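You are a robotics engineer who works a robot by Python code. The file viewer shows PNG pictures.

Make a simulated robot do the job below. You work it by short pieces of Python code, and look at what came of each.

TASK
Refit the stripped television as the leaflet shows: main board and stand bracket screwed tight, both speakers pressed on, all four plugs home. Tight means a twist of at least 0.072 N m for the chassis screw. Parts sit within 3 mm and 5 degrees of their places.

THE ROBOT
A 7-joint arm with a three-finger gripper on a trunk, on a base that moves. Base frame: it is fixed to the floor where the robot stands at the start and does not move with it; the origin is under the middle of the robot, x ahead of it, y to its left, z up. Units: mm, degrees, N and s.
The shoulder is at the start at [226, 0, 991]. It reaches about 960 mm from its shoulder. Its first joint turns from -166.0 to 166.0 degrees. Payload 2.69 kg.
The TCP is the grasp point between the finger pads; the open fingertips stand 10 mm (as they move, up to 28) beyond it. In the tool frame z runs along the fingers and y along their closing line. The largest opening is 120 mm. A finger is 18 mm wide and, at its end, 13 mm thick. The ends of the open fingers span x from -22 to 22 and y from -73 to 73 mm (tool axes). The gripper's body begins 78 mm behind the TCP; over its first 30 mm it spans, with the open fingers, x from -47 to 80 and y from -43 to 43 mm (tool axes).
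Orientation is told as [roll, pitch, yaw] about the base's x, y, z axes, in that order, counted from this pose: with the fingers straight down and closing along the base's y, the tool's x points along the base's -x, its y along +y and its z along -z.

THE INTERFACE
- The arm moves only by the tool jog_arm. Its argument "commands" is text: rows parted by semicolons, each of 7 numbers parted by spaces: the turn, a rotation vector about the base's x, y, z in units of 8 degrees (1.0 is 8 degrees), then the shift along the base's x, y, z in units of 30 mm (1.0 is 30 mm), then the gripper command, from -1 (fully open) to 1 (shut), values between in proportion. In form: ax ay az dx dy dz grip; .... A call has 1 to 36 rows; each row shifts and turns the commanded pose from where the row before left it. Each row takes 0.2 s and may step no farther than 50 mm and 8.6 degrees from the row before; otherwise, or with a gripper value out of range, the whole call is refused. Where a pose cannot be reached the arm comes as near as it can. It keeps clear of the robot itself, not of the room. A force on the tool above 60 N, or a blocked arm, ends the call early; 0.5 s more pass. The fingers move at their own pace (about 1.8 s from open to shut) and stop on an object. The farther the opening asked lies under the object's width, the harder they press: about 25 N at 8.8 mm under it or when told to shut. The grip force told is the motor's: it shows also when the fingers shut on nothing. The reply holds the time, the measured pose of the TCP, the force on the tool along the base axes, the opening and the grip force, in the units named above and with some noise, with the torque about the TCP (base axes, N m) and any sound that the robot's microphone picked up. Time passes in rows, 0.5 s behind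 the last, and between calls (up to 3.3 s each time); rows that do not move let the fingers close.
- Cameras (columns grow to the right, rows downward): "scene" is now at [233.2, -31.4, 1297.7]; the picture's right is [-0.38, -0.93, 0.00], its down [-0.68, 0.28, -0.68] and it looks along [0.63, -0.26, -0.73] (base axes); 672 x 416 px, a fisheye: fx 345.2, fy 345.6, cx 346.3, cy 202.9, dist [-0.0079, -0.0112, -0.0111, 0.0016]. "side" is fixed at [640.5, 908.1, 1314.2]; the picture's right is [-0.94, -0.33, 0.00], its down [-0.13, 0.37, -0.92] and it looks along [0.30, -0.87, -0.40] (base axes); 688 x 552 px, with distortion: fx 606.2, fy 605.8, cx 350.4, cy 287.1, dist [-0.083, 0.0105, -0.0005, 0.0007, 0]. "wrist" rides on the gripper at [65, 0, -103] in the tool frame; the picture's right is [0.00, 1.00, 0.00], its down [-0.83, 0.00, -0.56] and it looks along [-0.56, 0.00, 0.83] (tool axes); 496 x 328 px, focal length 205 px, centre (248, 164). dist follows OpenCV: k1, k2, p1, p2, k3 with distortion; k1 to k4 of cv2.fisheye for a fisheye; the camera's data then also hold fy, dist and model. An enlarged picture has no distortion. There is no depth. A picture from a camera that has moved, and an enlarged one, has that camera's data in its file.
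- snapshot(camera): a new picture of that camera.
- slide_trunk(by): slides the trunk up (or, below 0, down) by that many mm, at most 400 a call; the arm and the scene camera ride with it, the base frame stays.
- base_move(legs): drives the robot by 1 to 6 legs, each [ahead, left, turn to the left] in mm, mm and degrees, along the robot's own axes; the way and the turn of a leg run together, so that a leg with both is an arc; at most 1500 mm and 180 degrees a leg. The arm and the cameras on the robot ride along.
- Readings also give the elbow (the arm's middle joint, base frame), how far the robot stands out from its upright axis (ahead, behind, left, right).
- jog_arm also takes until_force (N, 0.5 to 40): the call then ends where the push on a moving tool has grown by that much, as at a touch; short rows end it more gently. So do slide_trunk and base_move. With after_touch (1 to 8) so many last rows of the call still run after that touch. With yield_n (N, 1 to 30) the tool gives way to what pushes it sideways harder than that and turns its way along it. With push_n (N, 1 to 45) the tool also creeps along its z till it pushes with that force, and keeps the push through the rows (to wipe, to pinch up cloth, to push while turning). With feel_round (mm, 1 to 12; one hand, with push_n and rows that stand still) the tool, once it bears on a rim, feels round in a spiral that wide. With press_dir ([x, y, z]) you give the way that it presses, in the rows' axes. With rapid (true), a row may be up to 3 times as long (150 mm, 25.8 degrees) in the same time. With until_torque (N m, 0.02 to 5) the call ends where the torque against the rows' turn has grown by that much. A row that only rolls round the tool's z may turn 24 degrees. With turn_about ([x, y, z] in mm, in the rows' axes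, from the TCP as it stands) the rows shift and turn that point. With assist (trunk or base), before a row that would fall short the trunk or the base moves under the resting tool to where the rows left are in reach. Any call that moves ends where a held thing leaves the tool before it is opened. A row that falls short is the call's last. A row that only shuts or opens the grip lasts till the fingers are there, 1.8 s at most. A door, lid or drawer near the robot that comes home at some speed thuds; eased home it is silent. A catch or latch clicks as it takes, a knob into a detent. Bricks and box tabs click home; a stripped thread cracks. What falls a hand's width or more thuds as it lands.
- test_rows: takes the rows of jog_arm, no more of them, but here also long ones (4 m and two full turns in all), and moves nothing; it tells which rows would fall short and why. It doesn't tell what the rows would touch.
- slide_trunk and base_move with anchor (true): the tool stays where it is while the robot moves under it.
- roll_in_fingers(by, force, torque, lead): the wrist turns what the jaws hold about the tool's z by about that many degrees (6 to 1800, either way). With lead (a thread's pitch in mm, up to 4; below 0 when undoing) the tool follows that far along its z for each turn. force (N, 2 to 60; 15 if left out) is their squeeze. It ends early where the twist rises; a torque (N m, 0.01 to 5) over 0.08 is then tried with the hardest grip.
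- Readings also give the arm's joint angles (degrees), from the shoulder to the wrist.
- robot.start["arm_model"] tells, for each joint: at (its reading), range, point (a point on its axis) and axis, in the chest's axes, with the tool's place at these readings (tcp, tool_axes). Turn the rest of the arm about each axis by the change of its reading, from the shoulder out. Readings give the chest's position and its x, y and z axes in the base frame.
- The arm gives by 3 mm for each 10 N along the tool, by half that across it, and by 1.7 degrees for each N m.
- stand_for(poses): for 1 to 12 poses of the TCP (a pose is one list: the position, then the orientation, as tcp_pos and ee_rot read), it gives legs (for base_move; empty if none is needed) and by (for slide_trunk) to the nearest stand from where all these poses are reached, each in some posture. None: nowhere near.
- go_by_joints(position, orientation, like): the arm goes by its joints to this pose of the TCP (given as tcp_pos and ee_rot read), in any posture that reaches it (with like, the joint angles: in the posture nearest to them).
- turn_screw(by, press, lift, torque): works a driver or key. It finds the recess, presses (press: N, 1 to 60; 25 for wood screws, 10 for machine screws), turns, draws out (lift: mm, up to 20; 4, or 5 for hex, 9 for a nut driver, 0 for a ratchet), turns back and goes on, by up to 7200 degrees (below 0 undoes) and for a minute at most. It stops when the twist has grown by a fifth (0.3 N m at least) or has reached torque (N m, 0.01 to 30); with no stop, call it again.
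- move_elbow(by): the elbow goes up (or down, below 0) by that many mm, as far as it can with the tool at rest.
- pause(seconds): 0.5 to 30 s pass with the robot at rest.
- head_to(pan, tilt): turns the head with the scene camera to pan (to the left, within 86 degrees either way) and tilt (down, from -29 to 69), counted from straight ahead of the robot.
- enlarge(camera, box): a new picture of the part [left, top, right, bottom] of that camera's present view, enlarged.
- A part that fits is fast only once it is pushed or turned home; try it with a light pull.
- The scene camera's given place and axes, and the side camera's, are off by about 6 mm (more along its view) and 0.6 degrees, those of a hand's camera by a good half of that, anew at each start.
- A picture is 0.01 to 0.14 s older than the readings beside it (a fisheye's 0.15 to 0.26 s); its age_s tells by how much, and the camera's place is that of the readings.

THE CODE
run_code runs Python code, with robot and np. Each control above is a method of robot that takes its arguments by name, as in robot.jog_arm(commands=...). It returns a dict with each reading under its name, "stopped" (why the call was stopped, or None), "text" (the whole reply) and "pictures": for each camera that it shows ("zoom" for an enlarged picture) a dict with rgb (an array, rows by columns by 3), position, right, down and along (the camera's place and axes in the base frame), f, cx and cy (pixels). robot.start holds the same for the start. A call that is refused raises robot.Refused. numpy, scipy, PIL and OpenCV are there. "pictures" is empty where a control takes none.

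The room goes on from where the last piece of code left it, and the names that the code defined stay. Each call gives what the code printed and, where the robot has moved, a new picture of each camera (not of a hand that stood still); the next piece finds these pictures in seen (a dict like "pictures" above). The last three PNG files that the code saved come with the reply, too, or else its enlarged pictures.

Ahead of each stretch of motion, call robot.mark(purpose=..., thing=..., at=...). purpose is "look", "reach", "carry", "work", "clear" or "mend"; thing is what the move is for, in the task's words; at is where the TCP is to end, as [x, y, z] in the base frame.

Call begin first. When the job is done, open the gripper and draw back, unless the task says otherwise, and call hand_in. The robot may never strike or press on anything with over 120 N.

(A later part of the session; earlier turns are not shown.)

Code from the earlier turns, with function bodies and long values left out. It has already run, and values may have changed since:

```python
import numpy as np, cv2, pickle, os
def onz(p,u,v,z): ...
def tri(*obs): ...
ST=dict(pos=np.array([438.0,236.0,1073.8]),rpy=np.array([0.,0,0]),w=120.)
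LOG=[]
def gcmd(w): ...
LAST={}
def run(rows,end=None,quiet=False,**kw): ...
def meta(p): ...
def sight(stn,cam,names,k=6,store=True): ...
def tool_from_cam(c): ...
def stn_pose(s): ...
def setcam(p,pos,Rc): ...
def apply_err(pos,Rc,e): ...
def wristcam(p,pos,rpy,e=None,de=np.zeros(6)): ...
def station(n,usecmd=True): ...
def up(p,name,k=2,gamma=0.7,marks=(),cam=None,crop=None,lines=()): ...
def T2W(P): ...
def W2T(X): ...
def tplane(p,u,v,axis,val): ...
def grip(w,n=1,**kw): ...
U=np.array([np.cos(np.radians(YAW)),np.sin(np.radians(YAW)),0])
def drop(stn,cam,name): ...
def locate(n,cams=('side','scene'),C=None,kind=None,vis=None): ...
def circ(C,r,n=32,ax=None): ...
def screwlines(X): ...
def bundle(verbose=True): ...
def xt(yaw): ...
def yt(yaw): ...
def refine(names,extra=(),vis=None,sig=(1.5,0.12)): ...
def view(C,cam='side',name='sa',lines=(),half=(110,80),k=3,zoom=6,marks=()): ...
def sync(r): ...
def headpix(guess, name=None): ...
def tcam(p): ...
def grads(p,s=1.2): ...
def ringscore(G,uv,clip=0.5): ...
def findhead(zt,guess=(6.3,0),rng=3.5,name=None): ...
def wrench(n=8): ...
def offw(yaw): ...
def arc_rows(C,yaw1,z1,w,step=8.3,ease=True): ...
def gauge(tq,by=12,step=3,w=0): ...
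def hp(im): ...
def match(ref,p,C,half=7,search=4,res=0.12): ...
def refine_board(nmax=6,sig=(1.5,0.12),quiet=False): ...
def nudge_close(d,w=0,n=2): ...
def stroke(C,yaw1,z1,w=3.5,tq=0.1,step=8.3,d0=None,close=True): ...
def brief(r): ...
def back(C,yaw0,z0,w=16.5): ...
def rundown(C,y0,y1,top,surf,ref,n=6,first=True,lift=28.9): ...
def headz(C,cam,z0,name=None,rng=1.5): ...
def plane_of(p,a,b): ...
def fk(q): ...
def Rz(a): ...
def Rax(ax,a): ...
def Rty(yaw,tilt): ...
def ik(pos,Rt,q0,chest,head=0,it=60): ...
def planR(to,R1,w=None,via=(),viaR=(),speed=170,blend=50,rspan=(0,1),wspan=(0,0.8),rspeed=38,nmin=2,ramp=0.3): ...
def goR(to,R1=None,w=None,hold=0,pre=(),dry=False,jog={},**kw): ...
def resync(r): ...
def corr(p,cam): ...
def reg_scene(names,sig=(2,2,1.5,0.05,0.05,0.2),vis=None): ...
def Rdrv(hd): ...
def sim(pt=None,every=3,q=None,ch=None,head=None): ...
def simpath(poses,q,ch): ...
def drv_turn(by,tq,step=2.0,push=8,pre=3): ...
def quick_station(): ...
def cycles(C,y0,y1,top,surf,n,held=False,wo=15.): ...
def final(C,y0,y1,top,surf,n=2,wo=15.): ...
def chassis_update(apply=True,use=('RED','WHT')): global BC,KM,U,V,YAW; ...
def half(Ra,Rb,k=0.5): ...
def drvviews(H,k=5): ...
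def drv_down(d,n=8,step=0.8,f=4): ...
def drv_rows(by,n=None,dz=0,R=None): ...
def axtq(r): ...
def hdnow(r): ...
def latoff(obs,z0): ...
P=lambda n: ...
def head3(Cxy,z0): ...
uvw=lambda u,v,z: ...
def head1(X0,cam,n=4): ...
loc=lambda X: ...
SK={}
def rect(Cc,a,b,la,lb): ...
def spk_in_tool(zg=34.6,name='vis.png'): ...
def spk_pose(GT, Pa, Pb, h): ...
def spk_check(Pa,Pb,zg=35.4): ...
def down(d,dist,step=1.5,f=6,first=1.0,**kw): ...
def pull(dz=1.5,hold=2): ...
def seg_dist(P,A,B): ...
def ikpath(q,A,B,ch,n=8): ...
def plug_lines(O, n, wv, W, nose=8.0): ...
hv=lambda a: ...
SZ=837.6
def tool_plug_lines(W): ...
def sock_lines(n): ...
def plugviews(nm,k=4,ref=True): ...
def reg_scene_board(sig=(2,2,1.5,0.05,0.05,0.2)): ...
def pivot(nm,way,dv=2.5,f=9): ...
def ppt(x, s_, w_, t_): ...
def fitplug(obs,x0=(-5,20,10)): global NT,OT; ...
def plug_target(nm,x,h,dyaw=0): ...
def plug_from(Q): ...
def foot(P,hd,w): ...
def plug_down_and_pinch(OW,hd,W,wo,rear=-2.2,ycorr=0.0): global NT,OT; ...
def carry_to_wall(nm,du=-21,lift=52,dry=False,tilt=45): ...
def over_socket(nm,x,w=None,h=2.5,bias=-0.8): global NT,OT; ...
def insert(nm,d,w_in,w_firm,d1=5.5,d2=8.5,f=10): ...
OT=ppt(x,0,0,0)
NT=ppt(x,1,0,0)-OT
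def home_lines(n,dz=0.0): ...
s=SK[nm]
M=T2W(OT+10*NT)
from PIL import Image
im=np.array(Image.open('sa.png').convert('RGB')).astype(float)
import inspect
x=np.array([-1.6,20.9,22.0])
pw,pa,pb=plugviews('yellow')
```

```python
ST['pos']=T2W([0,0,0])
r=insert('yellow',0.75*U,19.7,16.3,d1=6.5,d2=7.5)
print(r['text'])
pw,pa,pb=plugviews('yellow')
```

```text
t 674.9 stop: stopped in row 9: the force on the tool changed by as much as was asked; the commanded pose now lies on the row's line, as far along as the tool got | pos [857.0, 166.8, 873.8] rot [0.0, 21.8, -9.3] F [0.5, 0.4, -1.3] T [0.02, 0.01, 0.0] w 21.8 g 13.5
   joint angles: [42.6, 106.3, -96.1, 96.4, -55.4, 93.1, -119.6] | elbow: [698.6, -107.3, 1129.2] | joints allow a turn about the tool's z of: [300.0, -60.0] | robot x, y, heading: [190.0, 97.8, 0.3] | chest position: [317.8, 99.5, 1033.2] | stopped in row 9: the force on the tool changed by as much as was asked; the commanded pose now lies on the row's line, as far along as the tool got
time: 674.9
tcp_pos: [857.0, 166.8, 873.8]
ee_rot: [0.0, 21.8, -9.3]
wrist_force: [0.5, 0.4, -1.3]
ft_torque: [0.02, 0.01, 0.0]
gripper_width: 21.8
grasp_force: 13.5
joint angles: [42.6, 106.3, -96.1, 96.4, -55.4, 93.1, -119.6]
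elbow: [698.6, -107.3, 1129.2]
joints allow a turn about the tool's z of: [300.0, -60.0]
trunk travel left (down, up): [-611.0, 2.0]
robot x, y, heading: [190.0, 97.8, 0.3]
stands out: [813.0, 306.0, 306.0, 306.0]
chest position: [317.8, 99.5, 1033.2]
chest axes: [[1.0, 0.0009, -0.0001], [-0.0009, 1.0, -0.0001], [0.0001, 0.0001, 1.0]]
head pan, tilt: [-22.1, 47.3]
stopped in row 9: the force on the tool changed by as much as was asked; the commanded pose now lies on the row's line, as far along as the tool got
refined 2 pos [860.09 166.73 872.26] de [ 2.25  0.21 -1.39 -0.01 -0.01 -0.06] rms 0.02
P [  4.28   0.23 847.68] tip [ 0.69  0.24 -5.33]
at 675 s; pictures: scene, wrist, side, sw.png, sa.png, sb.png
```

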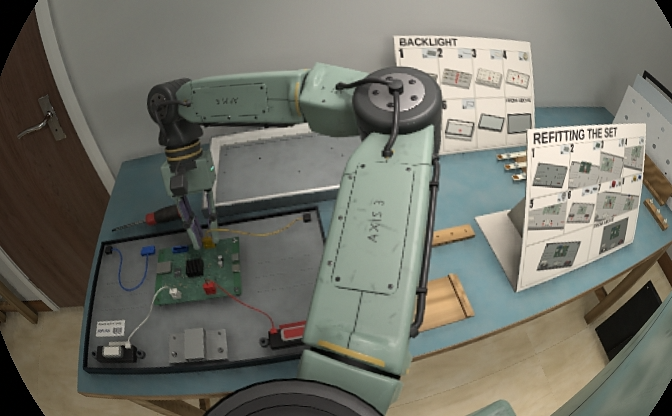

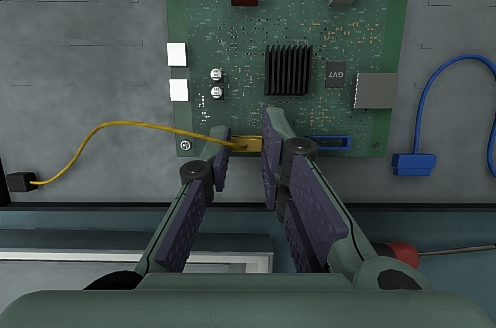

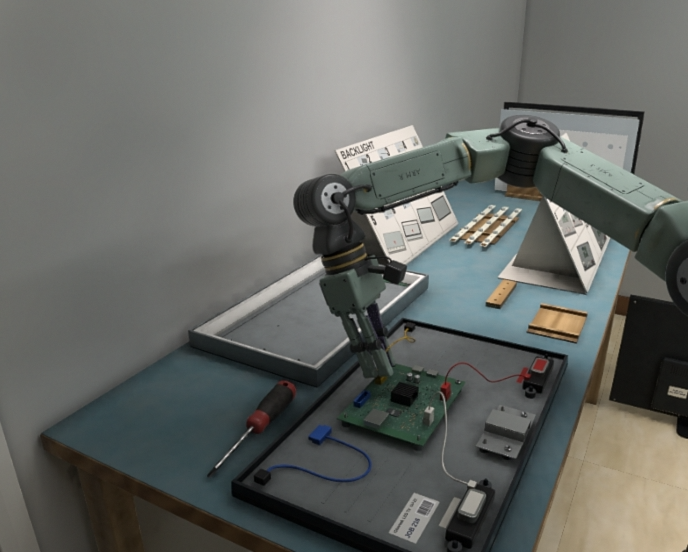

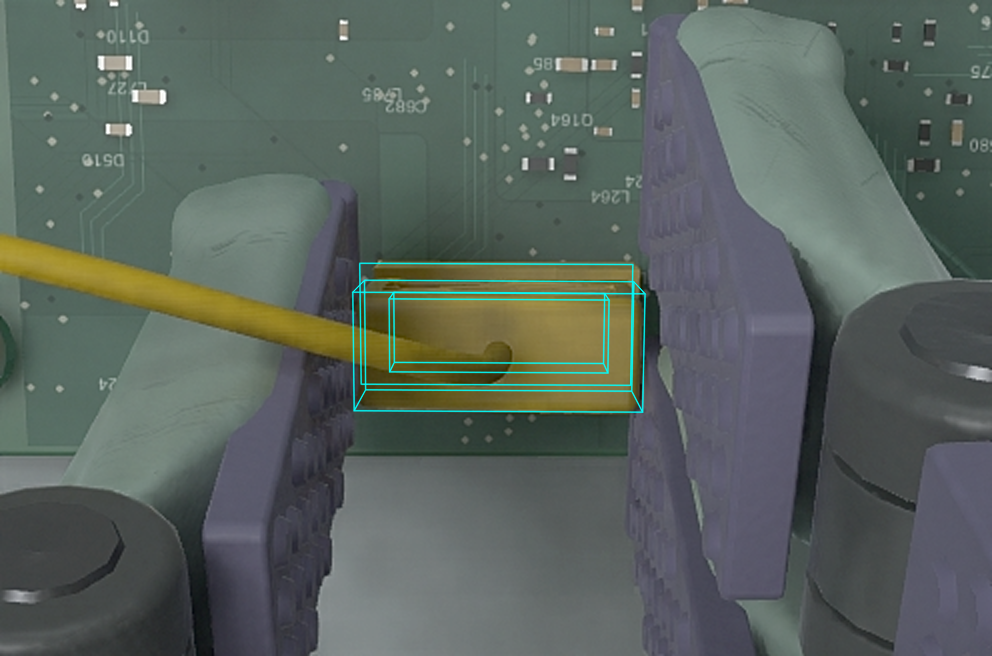

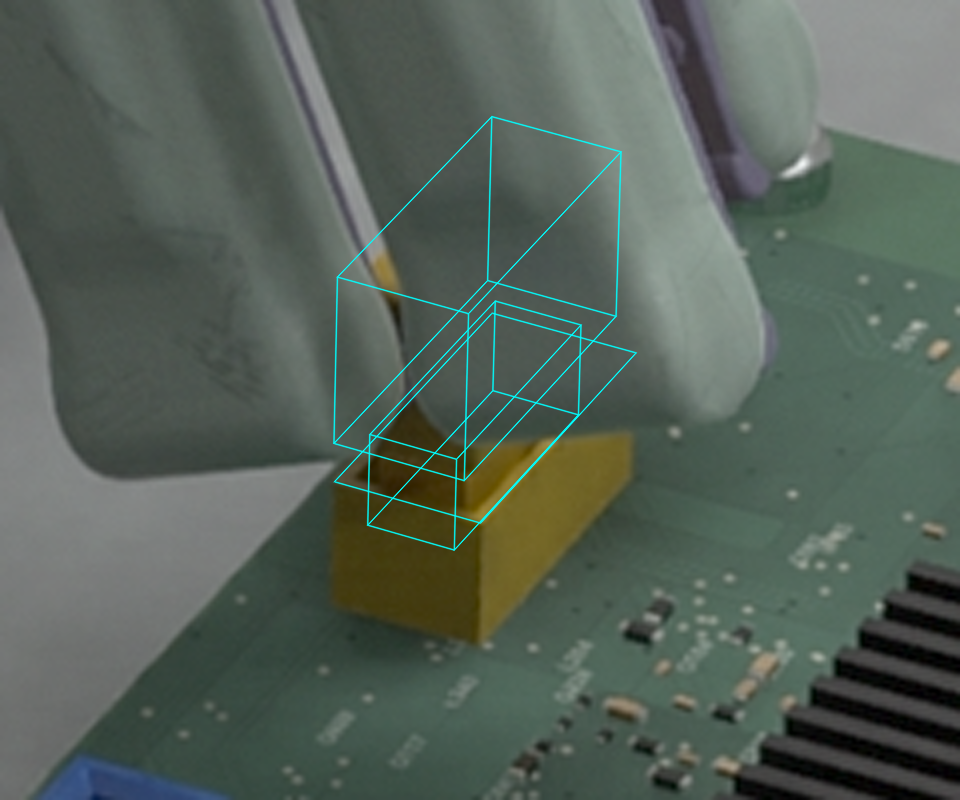

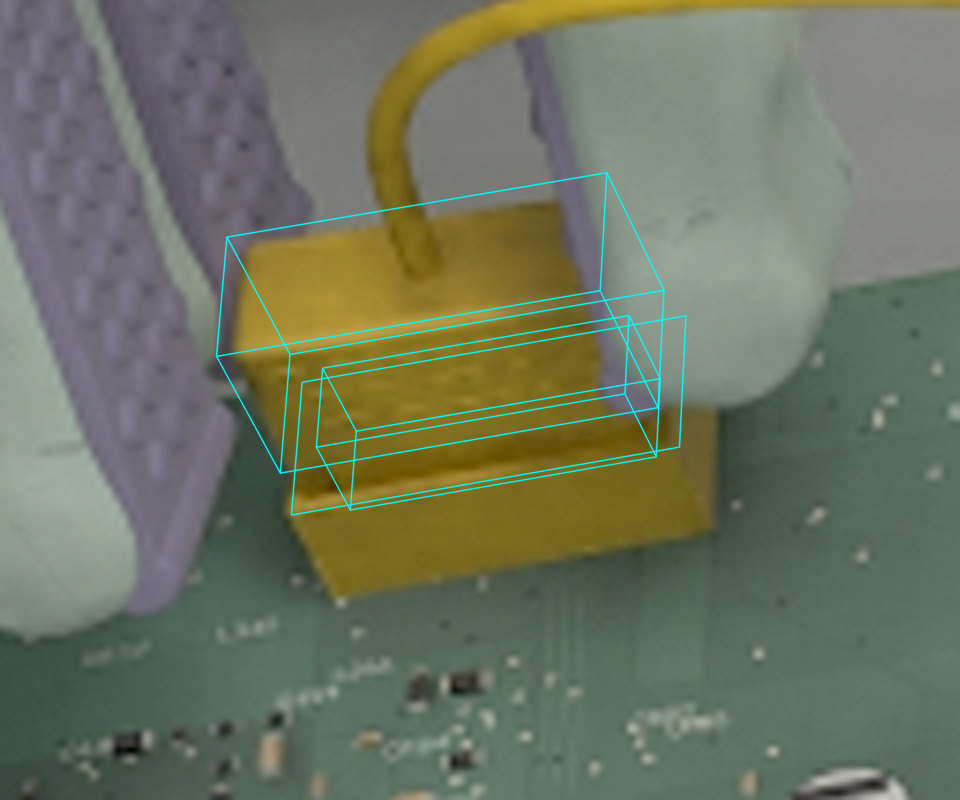

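```python
print(ST)
ST['w']=16.3
r=down([0,0],7,step=1.0,f=17,first=1.0)
print('snap' in r['text'], [l for l in r['text'].split('\n') if 'heard' in l])
pw,pa,pb=plugviews('yellow')
```

```text
{'pos': array([857. , 166.8, 873.8]), 'rpy': array([ 0.  , 22.  , -9.09]), 'w': 16.3}
t 676.6 stop: None | pos [859.1, 166.4, 871.6] rot [0.2, 21.8, -9.2] F [0.3, 2.3, 8.6] T [0.1, 0.03, 0.0] w 21.8 g 13.6
   joint angles: [42.7, 105.9, -96.2, 96.4, -55.6, 92.9, -119.7] | elbow: [695.7, -109.6, 1128.4] | joints allow a turn about the tool's z of: [300.0, -60.0] | robot x, y, heading: [190.0, 97.8, 0.3] | chest position: [317.4, 99.5, 1033.5] | heard: snap
True ['heard: snap']
refined 2 pos [860.01 166.57 870.37] de [ 0.59  0.04 -0.64 -0.    0.   -0.04] rms 0.02
P [  4.23   0.14 845.79] tip [ 0.63  0.21 -7.23]
at 677 s; pictures: scene, wrist, side, sw.png, sa.png, sb.png
```

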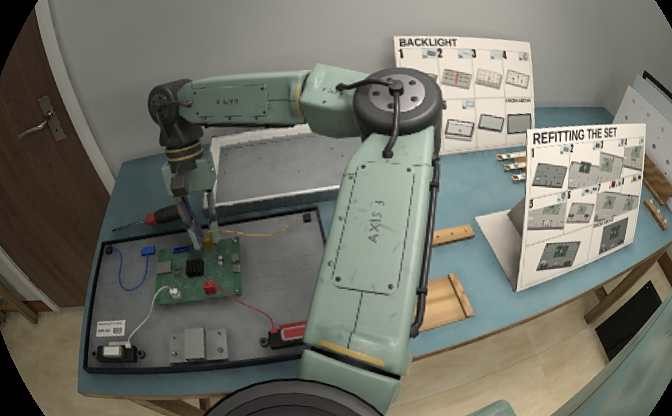

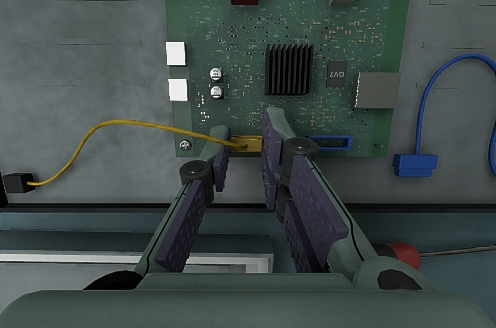

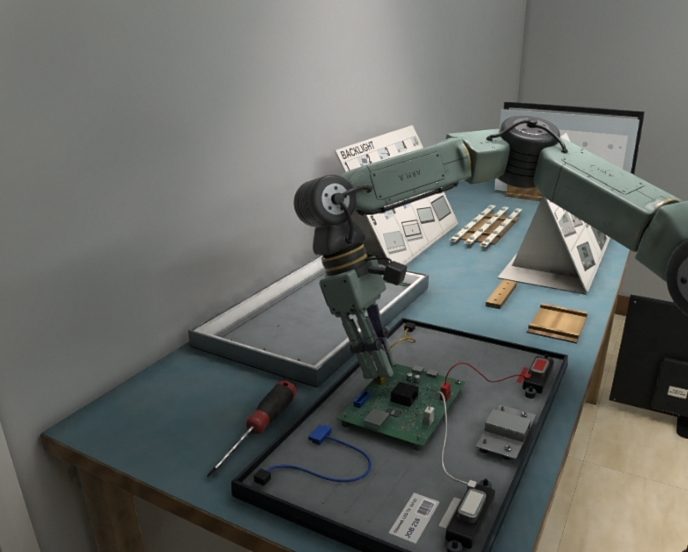

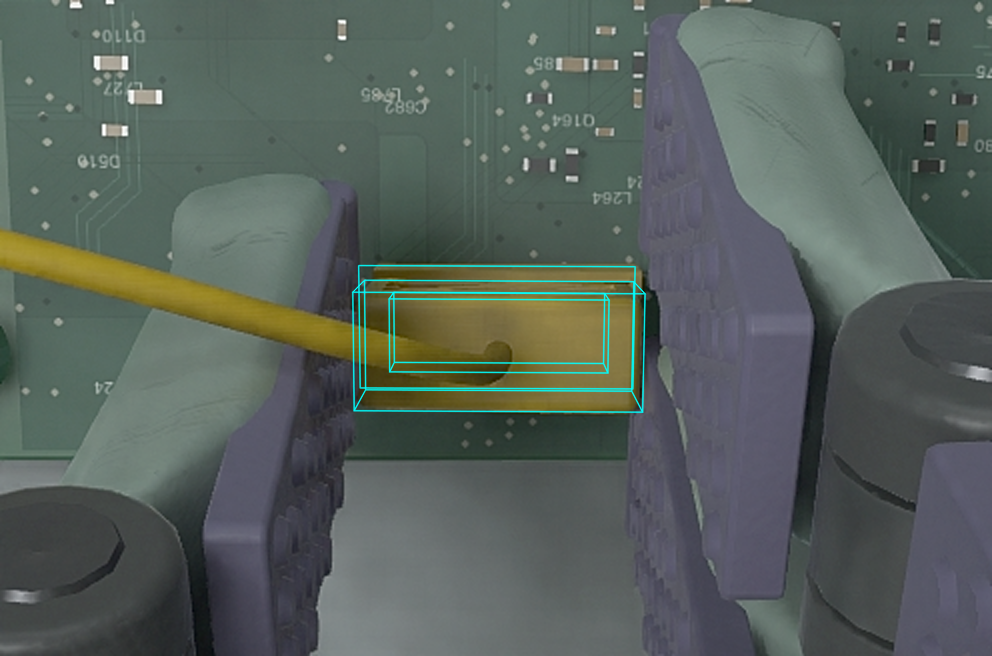

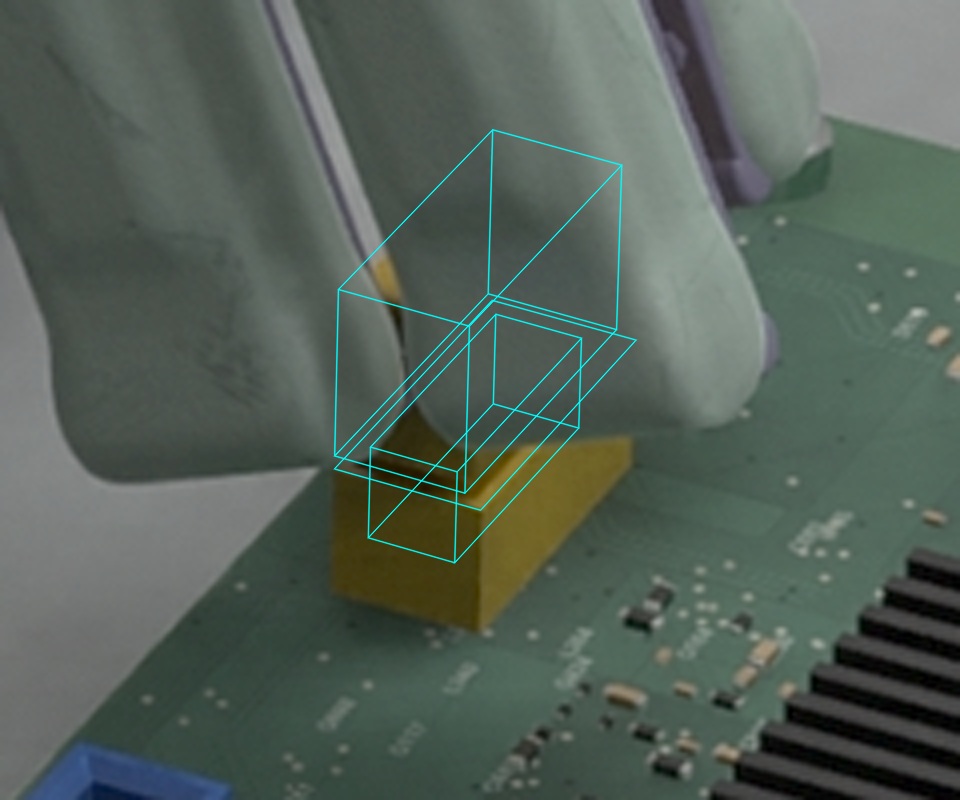

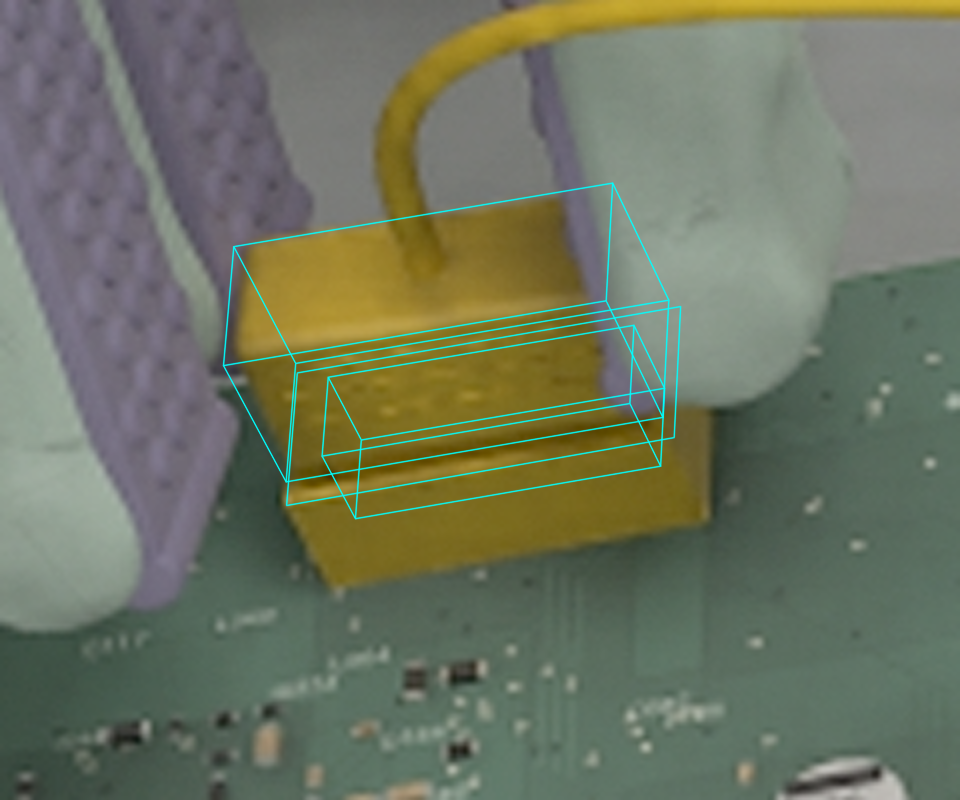

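```python
for n,f in [('white','sa'),('red','sb'),('yellow','sw')]:
    view(uvw(SK[n]['u'],SK[n]['v'],838),'side',f,half=(70,60),k=6,zoom=6,lines=home_lines(n))
print(ST)
```

```text
{'pos': array([857. , 166.8, 866.8]), 'rpy': array([ 0.  , 22.  , -9.09]), 'w': 16.3}
at 677 s; pictures: sa.png, sb.png, sw.png
```

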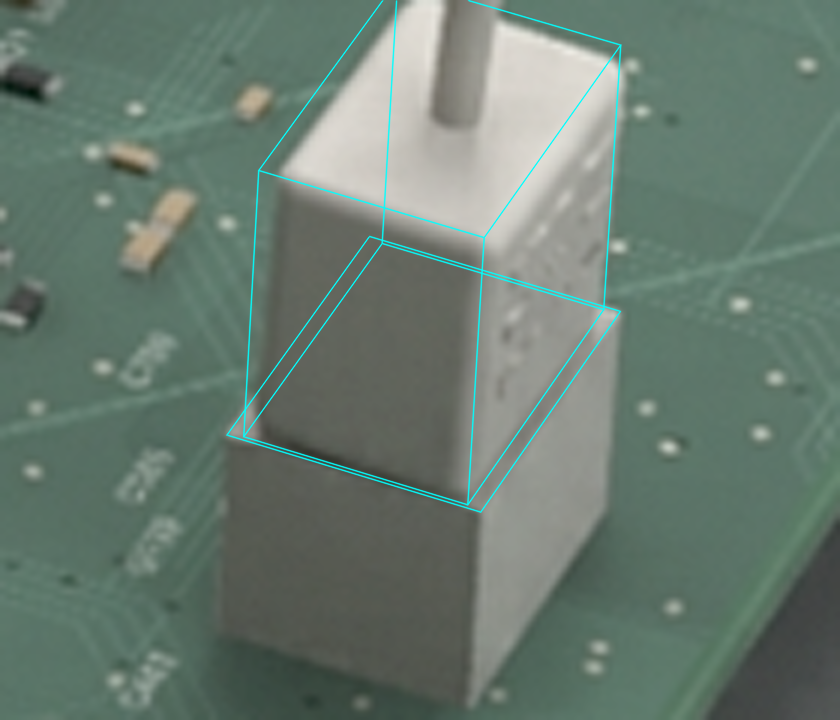

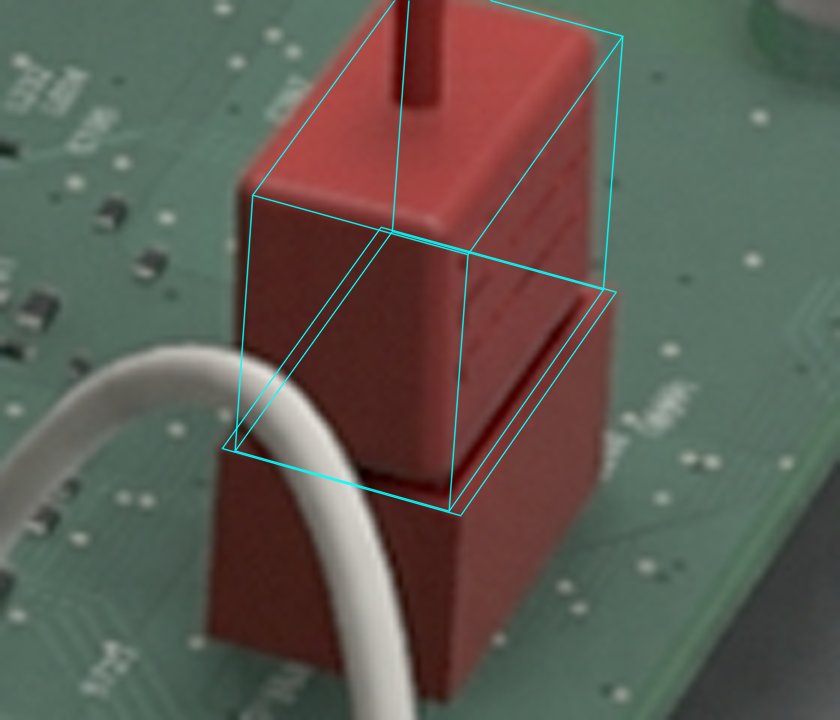

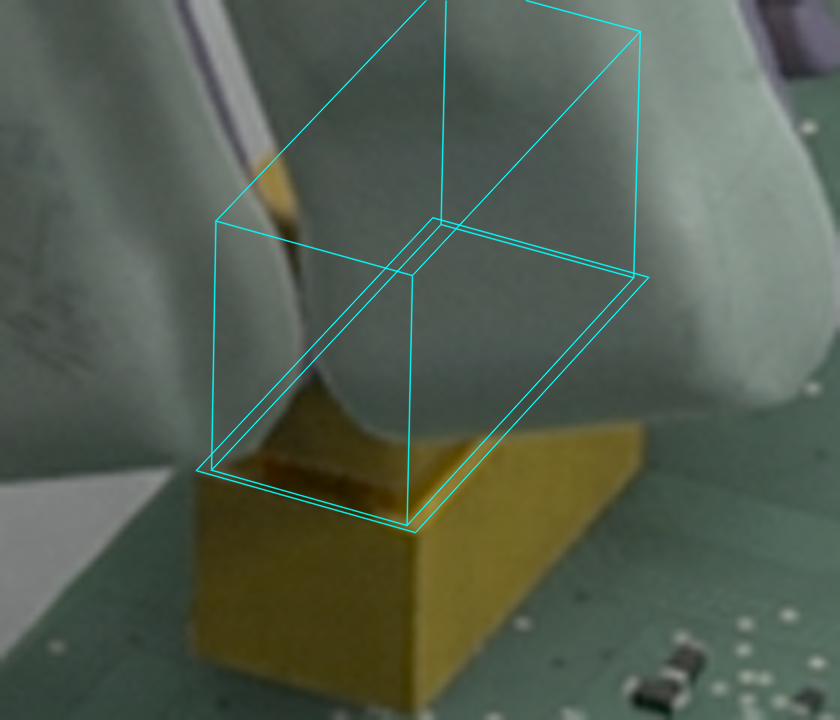

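```python
g=gcmd(16.3)
r=run([np.r_[0,0,0,0,0,-1/30,g]]*3+[np.r_[np.zeros(6),g]]*2,dict(pos=ST['pos']-[0,0,3]))
quick_station(); refine_board()
n='yellow'
view(uvw(SK[n]['u'],SK[n]['v'],838),'side','sa',half=(70,60),k=6,zoom=6,lines=home_lines(n))
view(uvw(SK[n]['u'],SK[n]['v'],840),'scene','sb',half=(100,80),k=5,zoom=6,lines=home_lines(n));
```

```text
t 677.7 stop: None | pos [859.4, 166.5, 871.1] rot [0.2, 21.9, -9.2] F [-2.8, 1.7, 12.9] T [0.04, 0.18, 0.04] w 21.8 g 14.2
   mean force: [-2.43, 1.11, 13.65] | joint angles: [42.4, 105.8, -96.4, 96.1, -55.6, 93.2, -119.8] | elbow: [698.4, -105.8, 1130.7] | joints allow a turn about the tool's z of: [300.0, -60.0] | robot x, y, heading: [189.9, 97.8, 0.3] | chest position: [317.0, 100.5, 1035.0]
refined 2 pos [860.21 166.63 869.86] de [ 0.82  0.65 -0.87 -0.   -0.   -0.05] rms 0.02
at 678 s; pictures: scene, wrist, side, sa.png, sb.png
```

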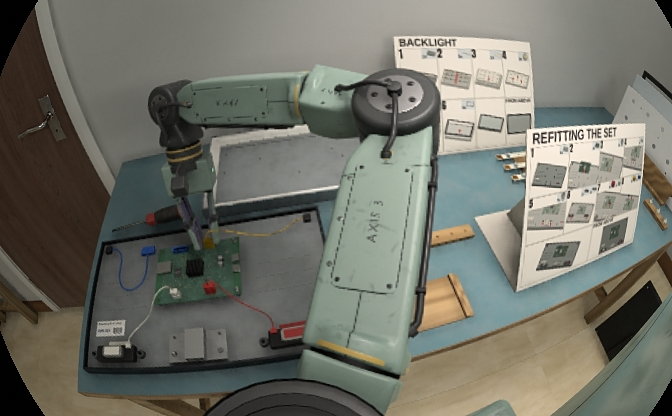

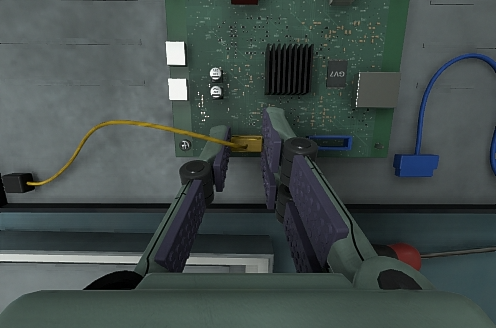

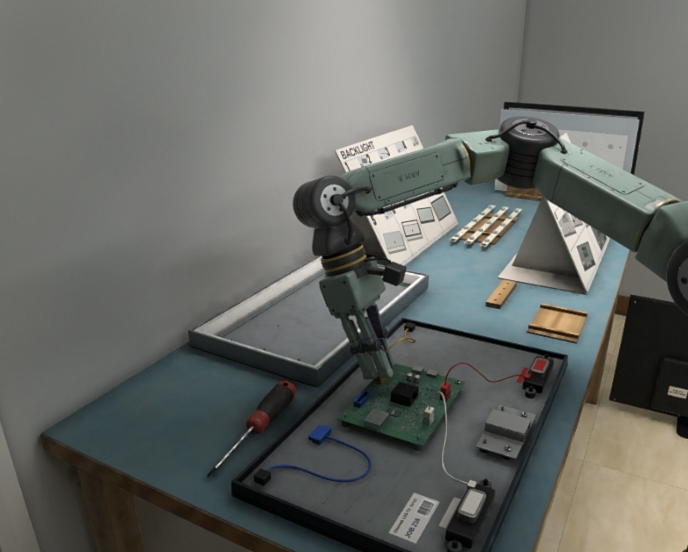

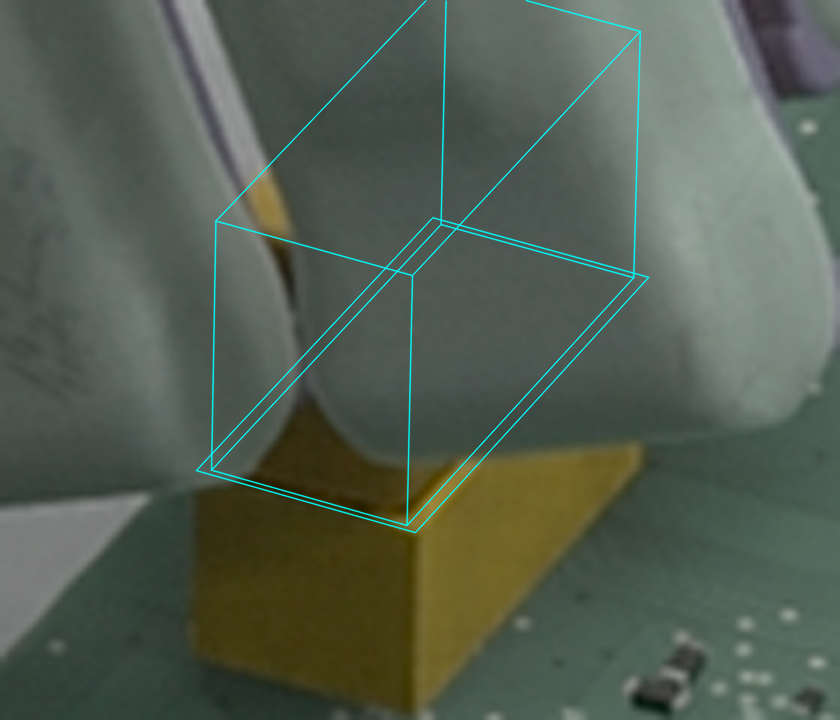

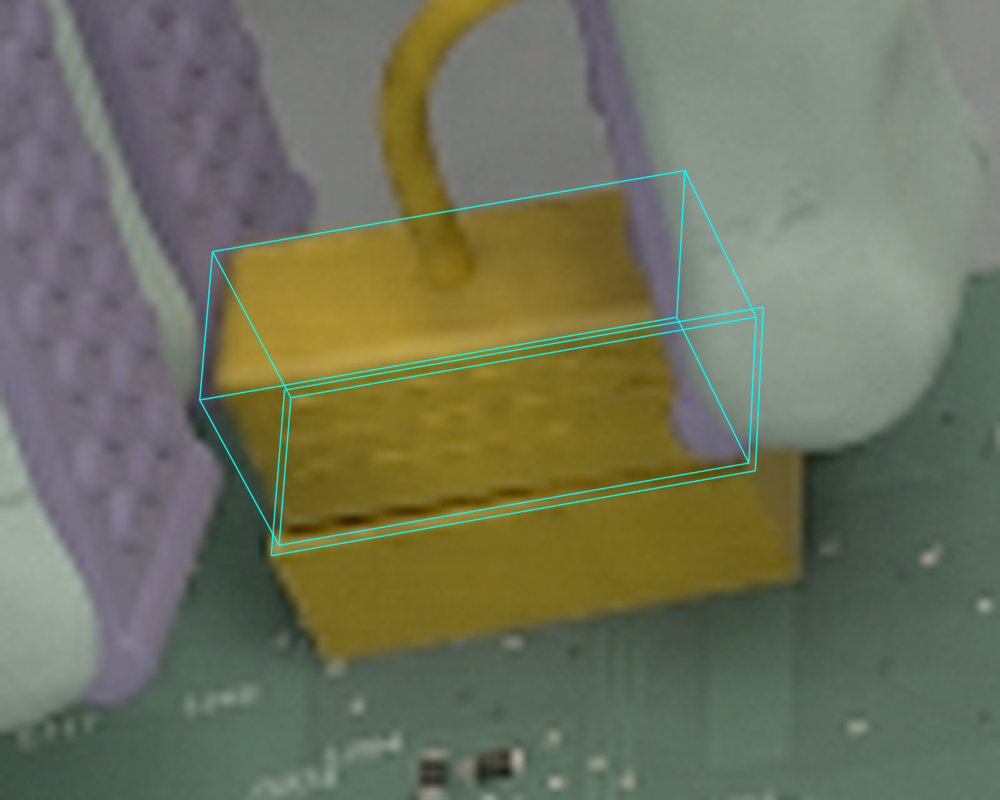

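```python
r=run([np.r_[0,0,0,0.3/30,0,3/30,g]]*2+[np.r_[0,0,0,0,0,1.5/30,g]]*2+[np.r_[np.zeros(6),g]]*2,dict(pos=ST['pos']+[0.6,0,9]))
quick_station(); refine_board()
view(uvw(SK[n]['u'],SK[n]['v'],838),'side','sa',half=(70,60),k=6,zoom=6,lines=home_lines(n))
pbs=view(uvw(68,116.5,822),'side','sw',half=(120,90),k=4,zoom=6)
pbc=view(uvw(68,116.5,822),'scene','sb',half=(120,90),k=4,zoom=6)
```

```text
t 679.0 stop: None | pos [859.4, 166.6, 871.4] rot [0.1, 21.9, -9.2] F [-1.6, 2.0, -6.2] T [0.05, 0.05, 0.01] w 21.8 g 14.0
   mean force: [-1.72, 1.99, -6.71] | joint angles: [42.5, 105.9, -96.2, 96.3, -55.6, 93.2, -119.6] | elbow: [695.7, -107.0, 1131.1] | joints allow a turn about the tool's z of: [300.0, -60.0] | robot x, y, heading: [190.0, 97.8, 0.3] | chest position: [317.4, 99.4, 1032.5]
refined 2 pos [860.29 166.71 870.23] de [ 0.86  0.64 -0.8   0.    0.   -0.06] rms 0.02
at 679 s; pictures: scene, wrist, side, sa.png, sw.png, sb.png
```

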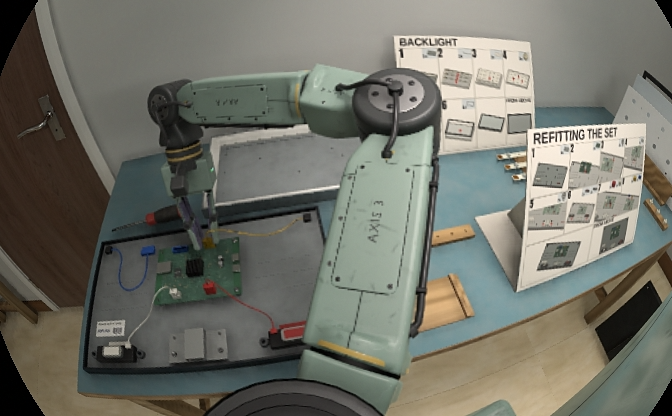

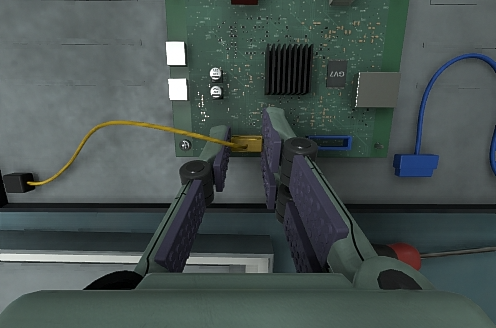

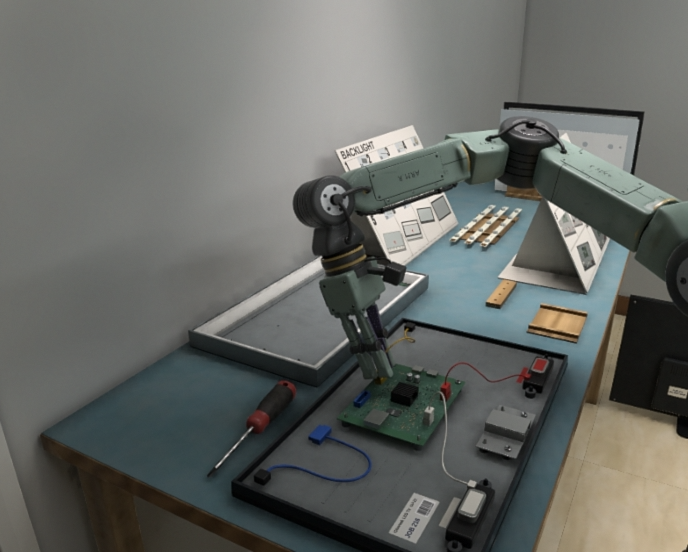

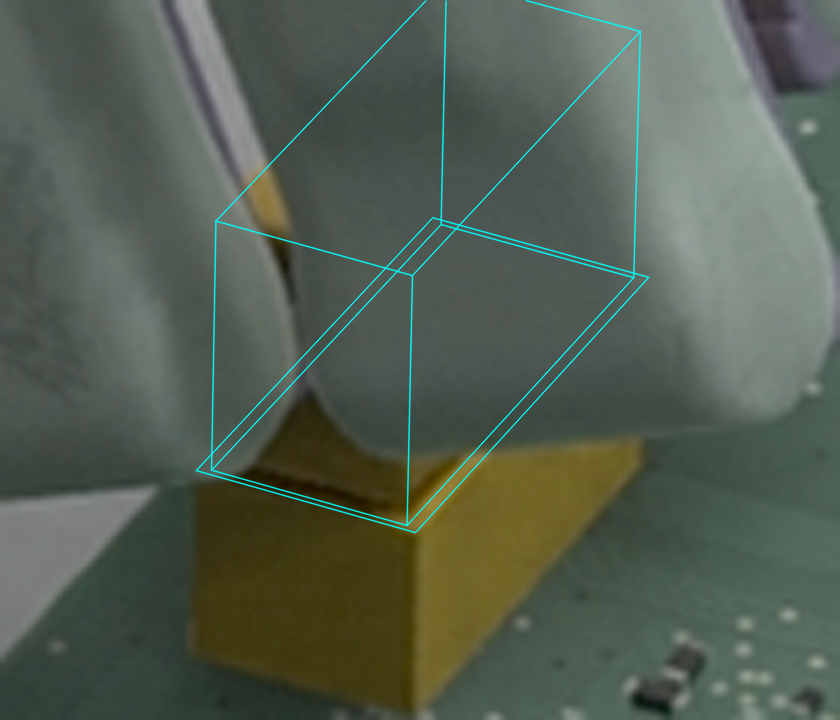

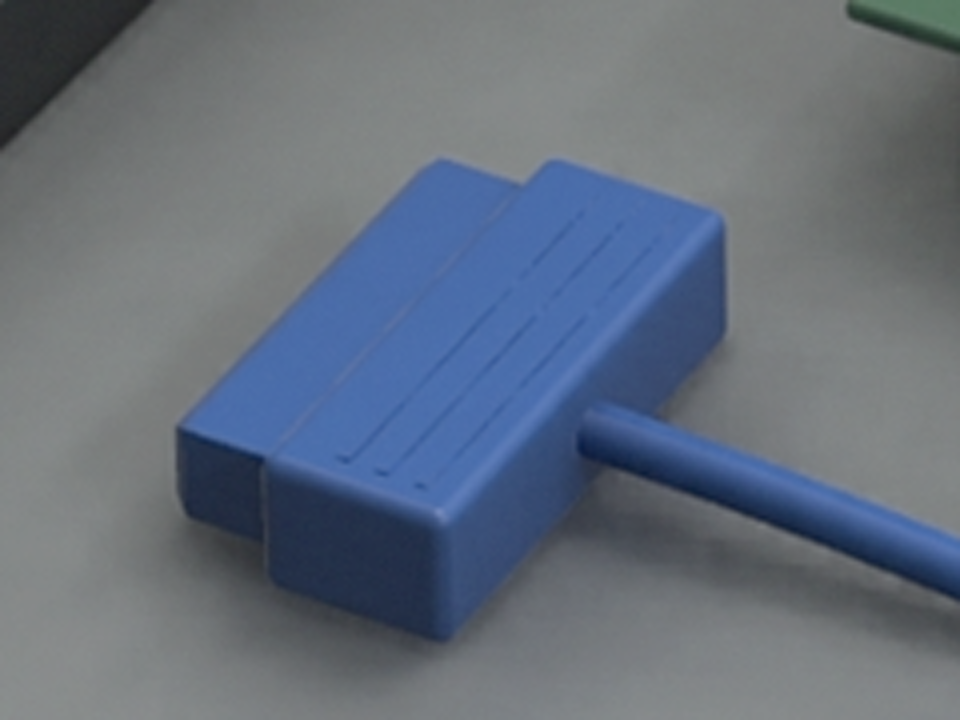

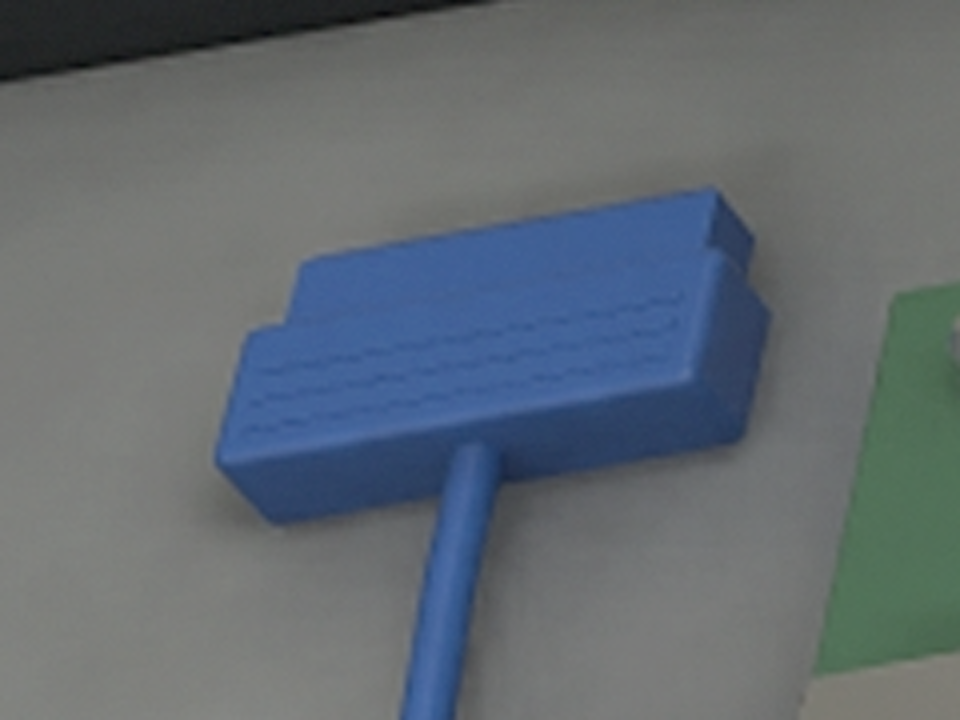

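```python
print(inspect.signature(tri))
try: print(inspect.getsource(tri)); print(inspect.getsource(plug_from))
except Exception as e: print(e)
A=dict(rl=(443,517),rr=(727,212),fr=(551,155),fl=(262,460)); B=dict(rl=(215,463),rr=(692,377),fr=(716,250),fl=(246,333))
try:
    T={k:tri([(pbs,A[k]),(pbc,B[k])]) for k in A}
except Exception as e:
    print('err',e); T={k:tri((pbs,*A[k]),(pbc,*B[k])) for k in A}
for k in T: print(k,loc(T[k][0]),T[k][1:])
OW,hd=plug_from({k:T[k][0] for k in T}); print(OW,loc(OW),hd)
import dis
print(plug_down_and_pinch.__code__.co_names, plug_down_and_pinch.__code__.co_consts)
```

```text
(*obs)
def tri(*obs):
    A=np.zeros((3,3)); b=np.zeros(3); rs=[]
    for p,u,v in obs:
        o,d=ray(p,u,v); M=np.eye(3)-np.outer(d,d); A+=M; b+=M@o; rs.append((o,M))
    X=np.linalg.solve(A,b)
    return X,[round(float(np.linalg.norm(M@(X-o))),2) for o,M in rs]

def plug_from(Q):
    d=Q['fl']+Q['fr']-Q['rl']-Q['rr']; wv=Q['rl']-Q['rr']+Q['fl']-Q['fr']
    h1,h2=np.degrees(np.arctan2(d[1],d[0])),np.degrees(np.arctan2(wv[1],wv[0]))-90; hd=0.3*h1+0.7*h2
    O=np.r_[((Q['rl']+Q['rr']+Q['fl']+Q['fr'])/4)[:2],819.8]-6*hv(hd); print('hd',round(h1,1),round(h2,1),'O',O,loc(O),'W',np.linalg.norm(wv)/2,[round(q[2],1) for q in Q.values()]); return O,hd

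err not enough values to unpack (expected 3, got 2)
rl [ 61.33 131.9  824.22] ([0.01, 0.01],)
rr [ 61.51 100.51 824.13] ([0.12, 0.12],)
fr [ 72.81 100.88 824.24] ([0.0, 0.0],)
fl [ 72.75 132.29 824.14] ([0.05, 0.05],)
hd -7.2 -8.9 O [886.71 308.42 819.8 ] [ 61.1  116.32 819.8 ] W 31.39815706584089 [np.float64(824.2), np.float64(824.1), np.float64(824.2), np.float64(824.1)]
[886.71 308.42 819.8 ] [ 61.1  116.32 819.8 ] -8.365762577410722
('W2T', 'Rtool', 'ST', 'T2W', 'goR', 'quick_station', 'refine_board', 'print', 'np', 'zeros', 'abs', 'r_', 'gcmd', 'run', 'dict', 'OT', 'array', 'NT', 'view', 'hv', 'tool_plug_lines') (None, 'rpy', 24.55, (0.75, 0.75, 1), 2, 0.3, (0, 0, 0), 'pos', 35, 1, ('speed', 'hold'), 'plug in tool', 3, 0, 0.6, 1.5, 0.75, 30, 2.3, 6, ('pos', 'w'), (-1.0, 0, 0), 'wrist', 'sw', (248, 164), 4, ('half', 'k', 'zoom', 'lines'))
at 679 s; pictures: none, as the robot has not moved
```

```python
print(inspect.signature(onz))
for uv in [(893,296),(817,675)]:
    print(loc(onz(pbc,*uv,828.6)))
print(loc(tri((pbc,893,296),(pbs,848,8))[0]))
W=32; wo=38
PGp=np.r_[(OW-3.1*hv(hd)+1.9*hv(hd+90))[:2],844.5]; PHp=PGp+[0,0,15]
view(PGp*[1,1,0]+[0,0,822],'scene','sb',half=(150,110),k=3,zoom=4,lines=foot(PGp,hd,wo))
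sv=dict(ST)
ST['pos']=T2W([0,0,0]); ST['rpy']=np.array(LOG[-1]['ee_rot'],float); ST['w']=30
kw=dict(via=[ST['pos']+17*U+[0,0,42],PHp+[0,0,35]],blend=25,rspan=(.15,.85),wspan=(.3,.8),speed=150)
rows,end=planR(PHp,Rty(hd,0),wo,**kw); X,Rs=LAST['traj']
for x_,R_ in zip(X,Rs): print(loc(x_+R_@[9,-21,28]).round(0),loc(x_+R_@[-22,21,28]).round(0))
goR(PHp,Rty(hd,0),wo,dry=True,**kw)
ST.update(sv)
```

```text
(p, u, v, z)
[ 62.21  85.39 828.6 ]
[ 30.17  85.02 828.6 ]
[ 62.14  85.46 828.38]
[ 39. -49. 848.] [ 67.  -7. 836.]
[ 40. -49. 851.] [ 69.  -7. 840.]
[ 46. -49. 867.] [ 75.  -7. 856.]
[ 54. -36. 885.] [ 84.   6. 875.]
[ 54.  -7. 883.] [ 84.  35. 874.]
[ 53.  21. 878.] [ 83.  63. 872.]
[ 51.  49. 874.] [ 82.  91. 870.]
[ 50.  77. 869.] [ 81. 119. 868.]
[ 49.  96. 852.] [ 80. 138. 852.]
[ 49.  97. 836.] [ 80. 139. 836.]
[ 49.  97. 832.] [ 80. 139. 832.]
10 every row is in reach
at 679 s; pictures: scene, wrist, side, sb.png
```

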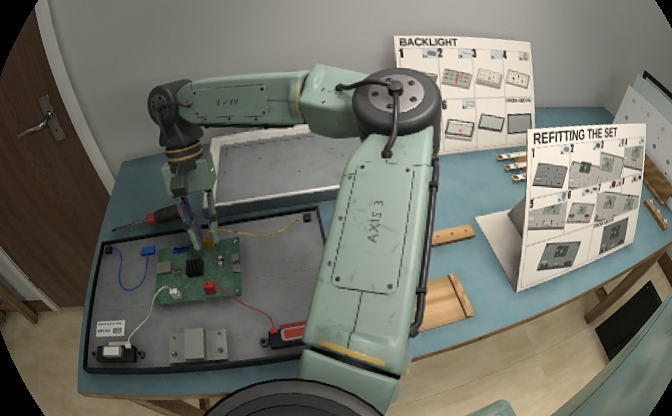

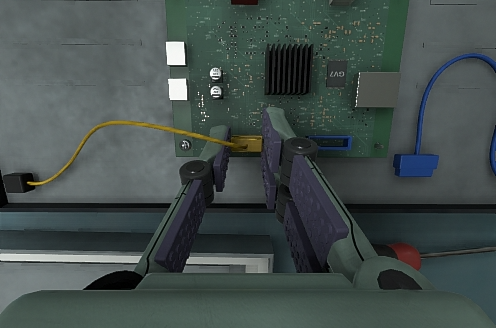

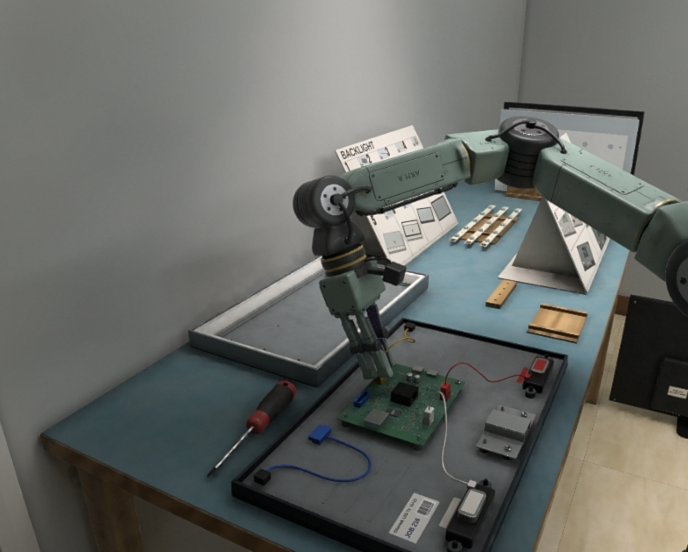

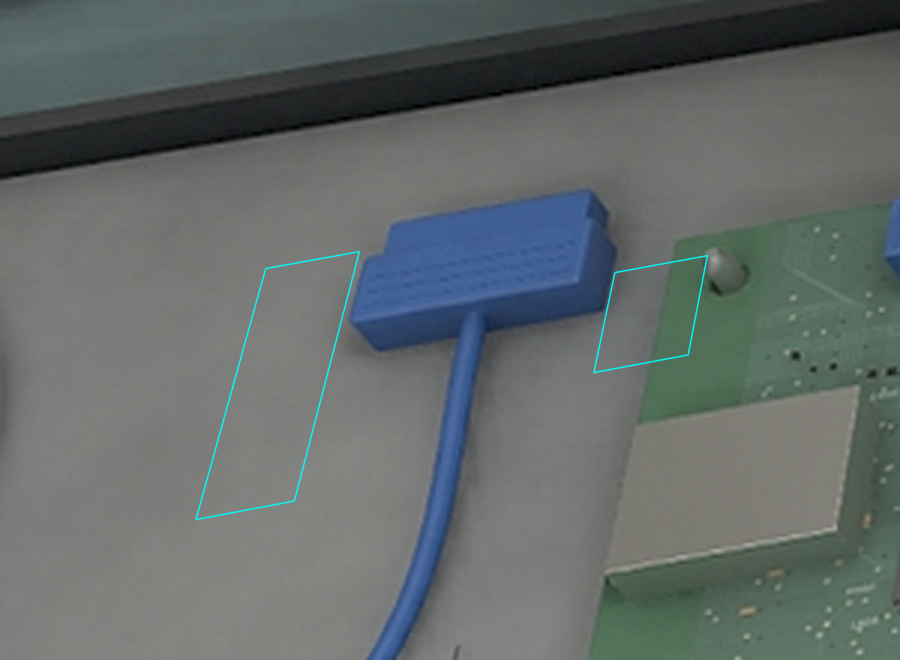

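```python
P0=T2W([0,0,0])
robot.mark(purpose='clear',thing='yellow plug',at=P0.tolist())
r=run([np.r_[0,0,0,1.0/30,0,-1.6/30,gcmd(16.3)],np.r_[np.zeros(6),gcmd(30)]],dict(pos=P0,w=30))
ST['pos']=P0+(np.array(r['tcp_pos'])-np.array(LOG[-2]['tcp_pos']))*0.5; ST['rpy']=np.array(r['ee_rot'],float)
robot.mark(purpose='reach',thing='blue plug',at=PGp.tolist())
kw=dict(via=[ST['pos']+17*U+[0,0,44],PHp+[0,0,35]],blend=25,rspan=(.15,.85),wspan=(.3,.8),speed=140)
r=goR(PHp,Rty(hd,0),wo,hold=1,**kw)
quick_station(); refine_board()
print('plug in tool',W2T(OW))
L=plug_lines(OW,hv(hd),hv(hd+90),32)+foot(T2W([0,0,0]),hd,r['gripper_width'])
pw=view(OW,'wrist','sw',half=(248,164),k=2,zoom=3,lines=L)
pb=view(OW+[0,0,8],'scene','sb',half=(150,110),k=3,zoom=4,lines=L)
pa=view(uvw(SK['yellow']['u'],SK['yellow']['v'],840),'side','sa',half=(70,70),k=6,zoom=6,lines=home_lines('yellow'))
```

```text
t 679.7 stop: None | pos [861.3, 165.5, 871.8] rot [0.0, 22.0, -9.2] F [0.6, -0.4, 0.9] T [-0.01, 0.0, -0.03] w 30.4 g 0.0
   joint angles: [42.3, 105.8, -96.2, 95.7, -55.5, 93.5, -119.9] | elbow: [701.0, -108.1, 1126.9] | joints allow a turn about the tool's z of: [300.0, -60.0] | robot x, y, heading: [190.0, 97.8, 0.2] | chest position: [317.2, 99.3, 1032.7]
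t 682.2 stop: None | pos [883.3, 309.9, 861.8] rot [-0.2, -0.1, -8.5] F [-0.1, 0.6, -0.8] T [-0.03, -0.01, 0.04] w 36.4 g 0.1
   joint angles: [26.1, 105.6, -93.8, 100.3, -75.3, 84.0, -98.7] | elbow: [745.8, -21.3, 1127.8] | joints allow a turn about the tool's z of: [270.0, -70.0] | robot x, y, heading: [190.0, 97.8, 0.3] | chest position: [317.1, 99.3, 1032.3]
refined 1 pos [884.47 310.43 861.66] de [ 1.16  0.61 -0.29  0.01 -0.    0.01] rms 0.0
plug in tool [-2.5  -1.46 41.87]
at 682 s; pictures: scene, wrist, side, sw.png, sb.png, sa.png
```

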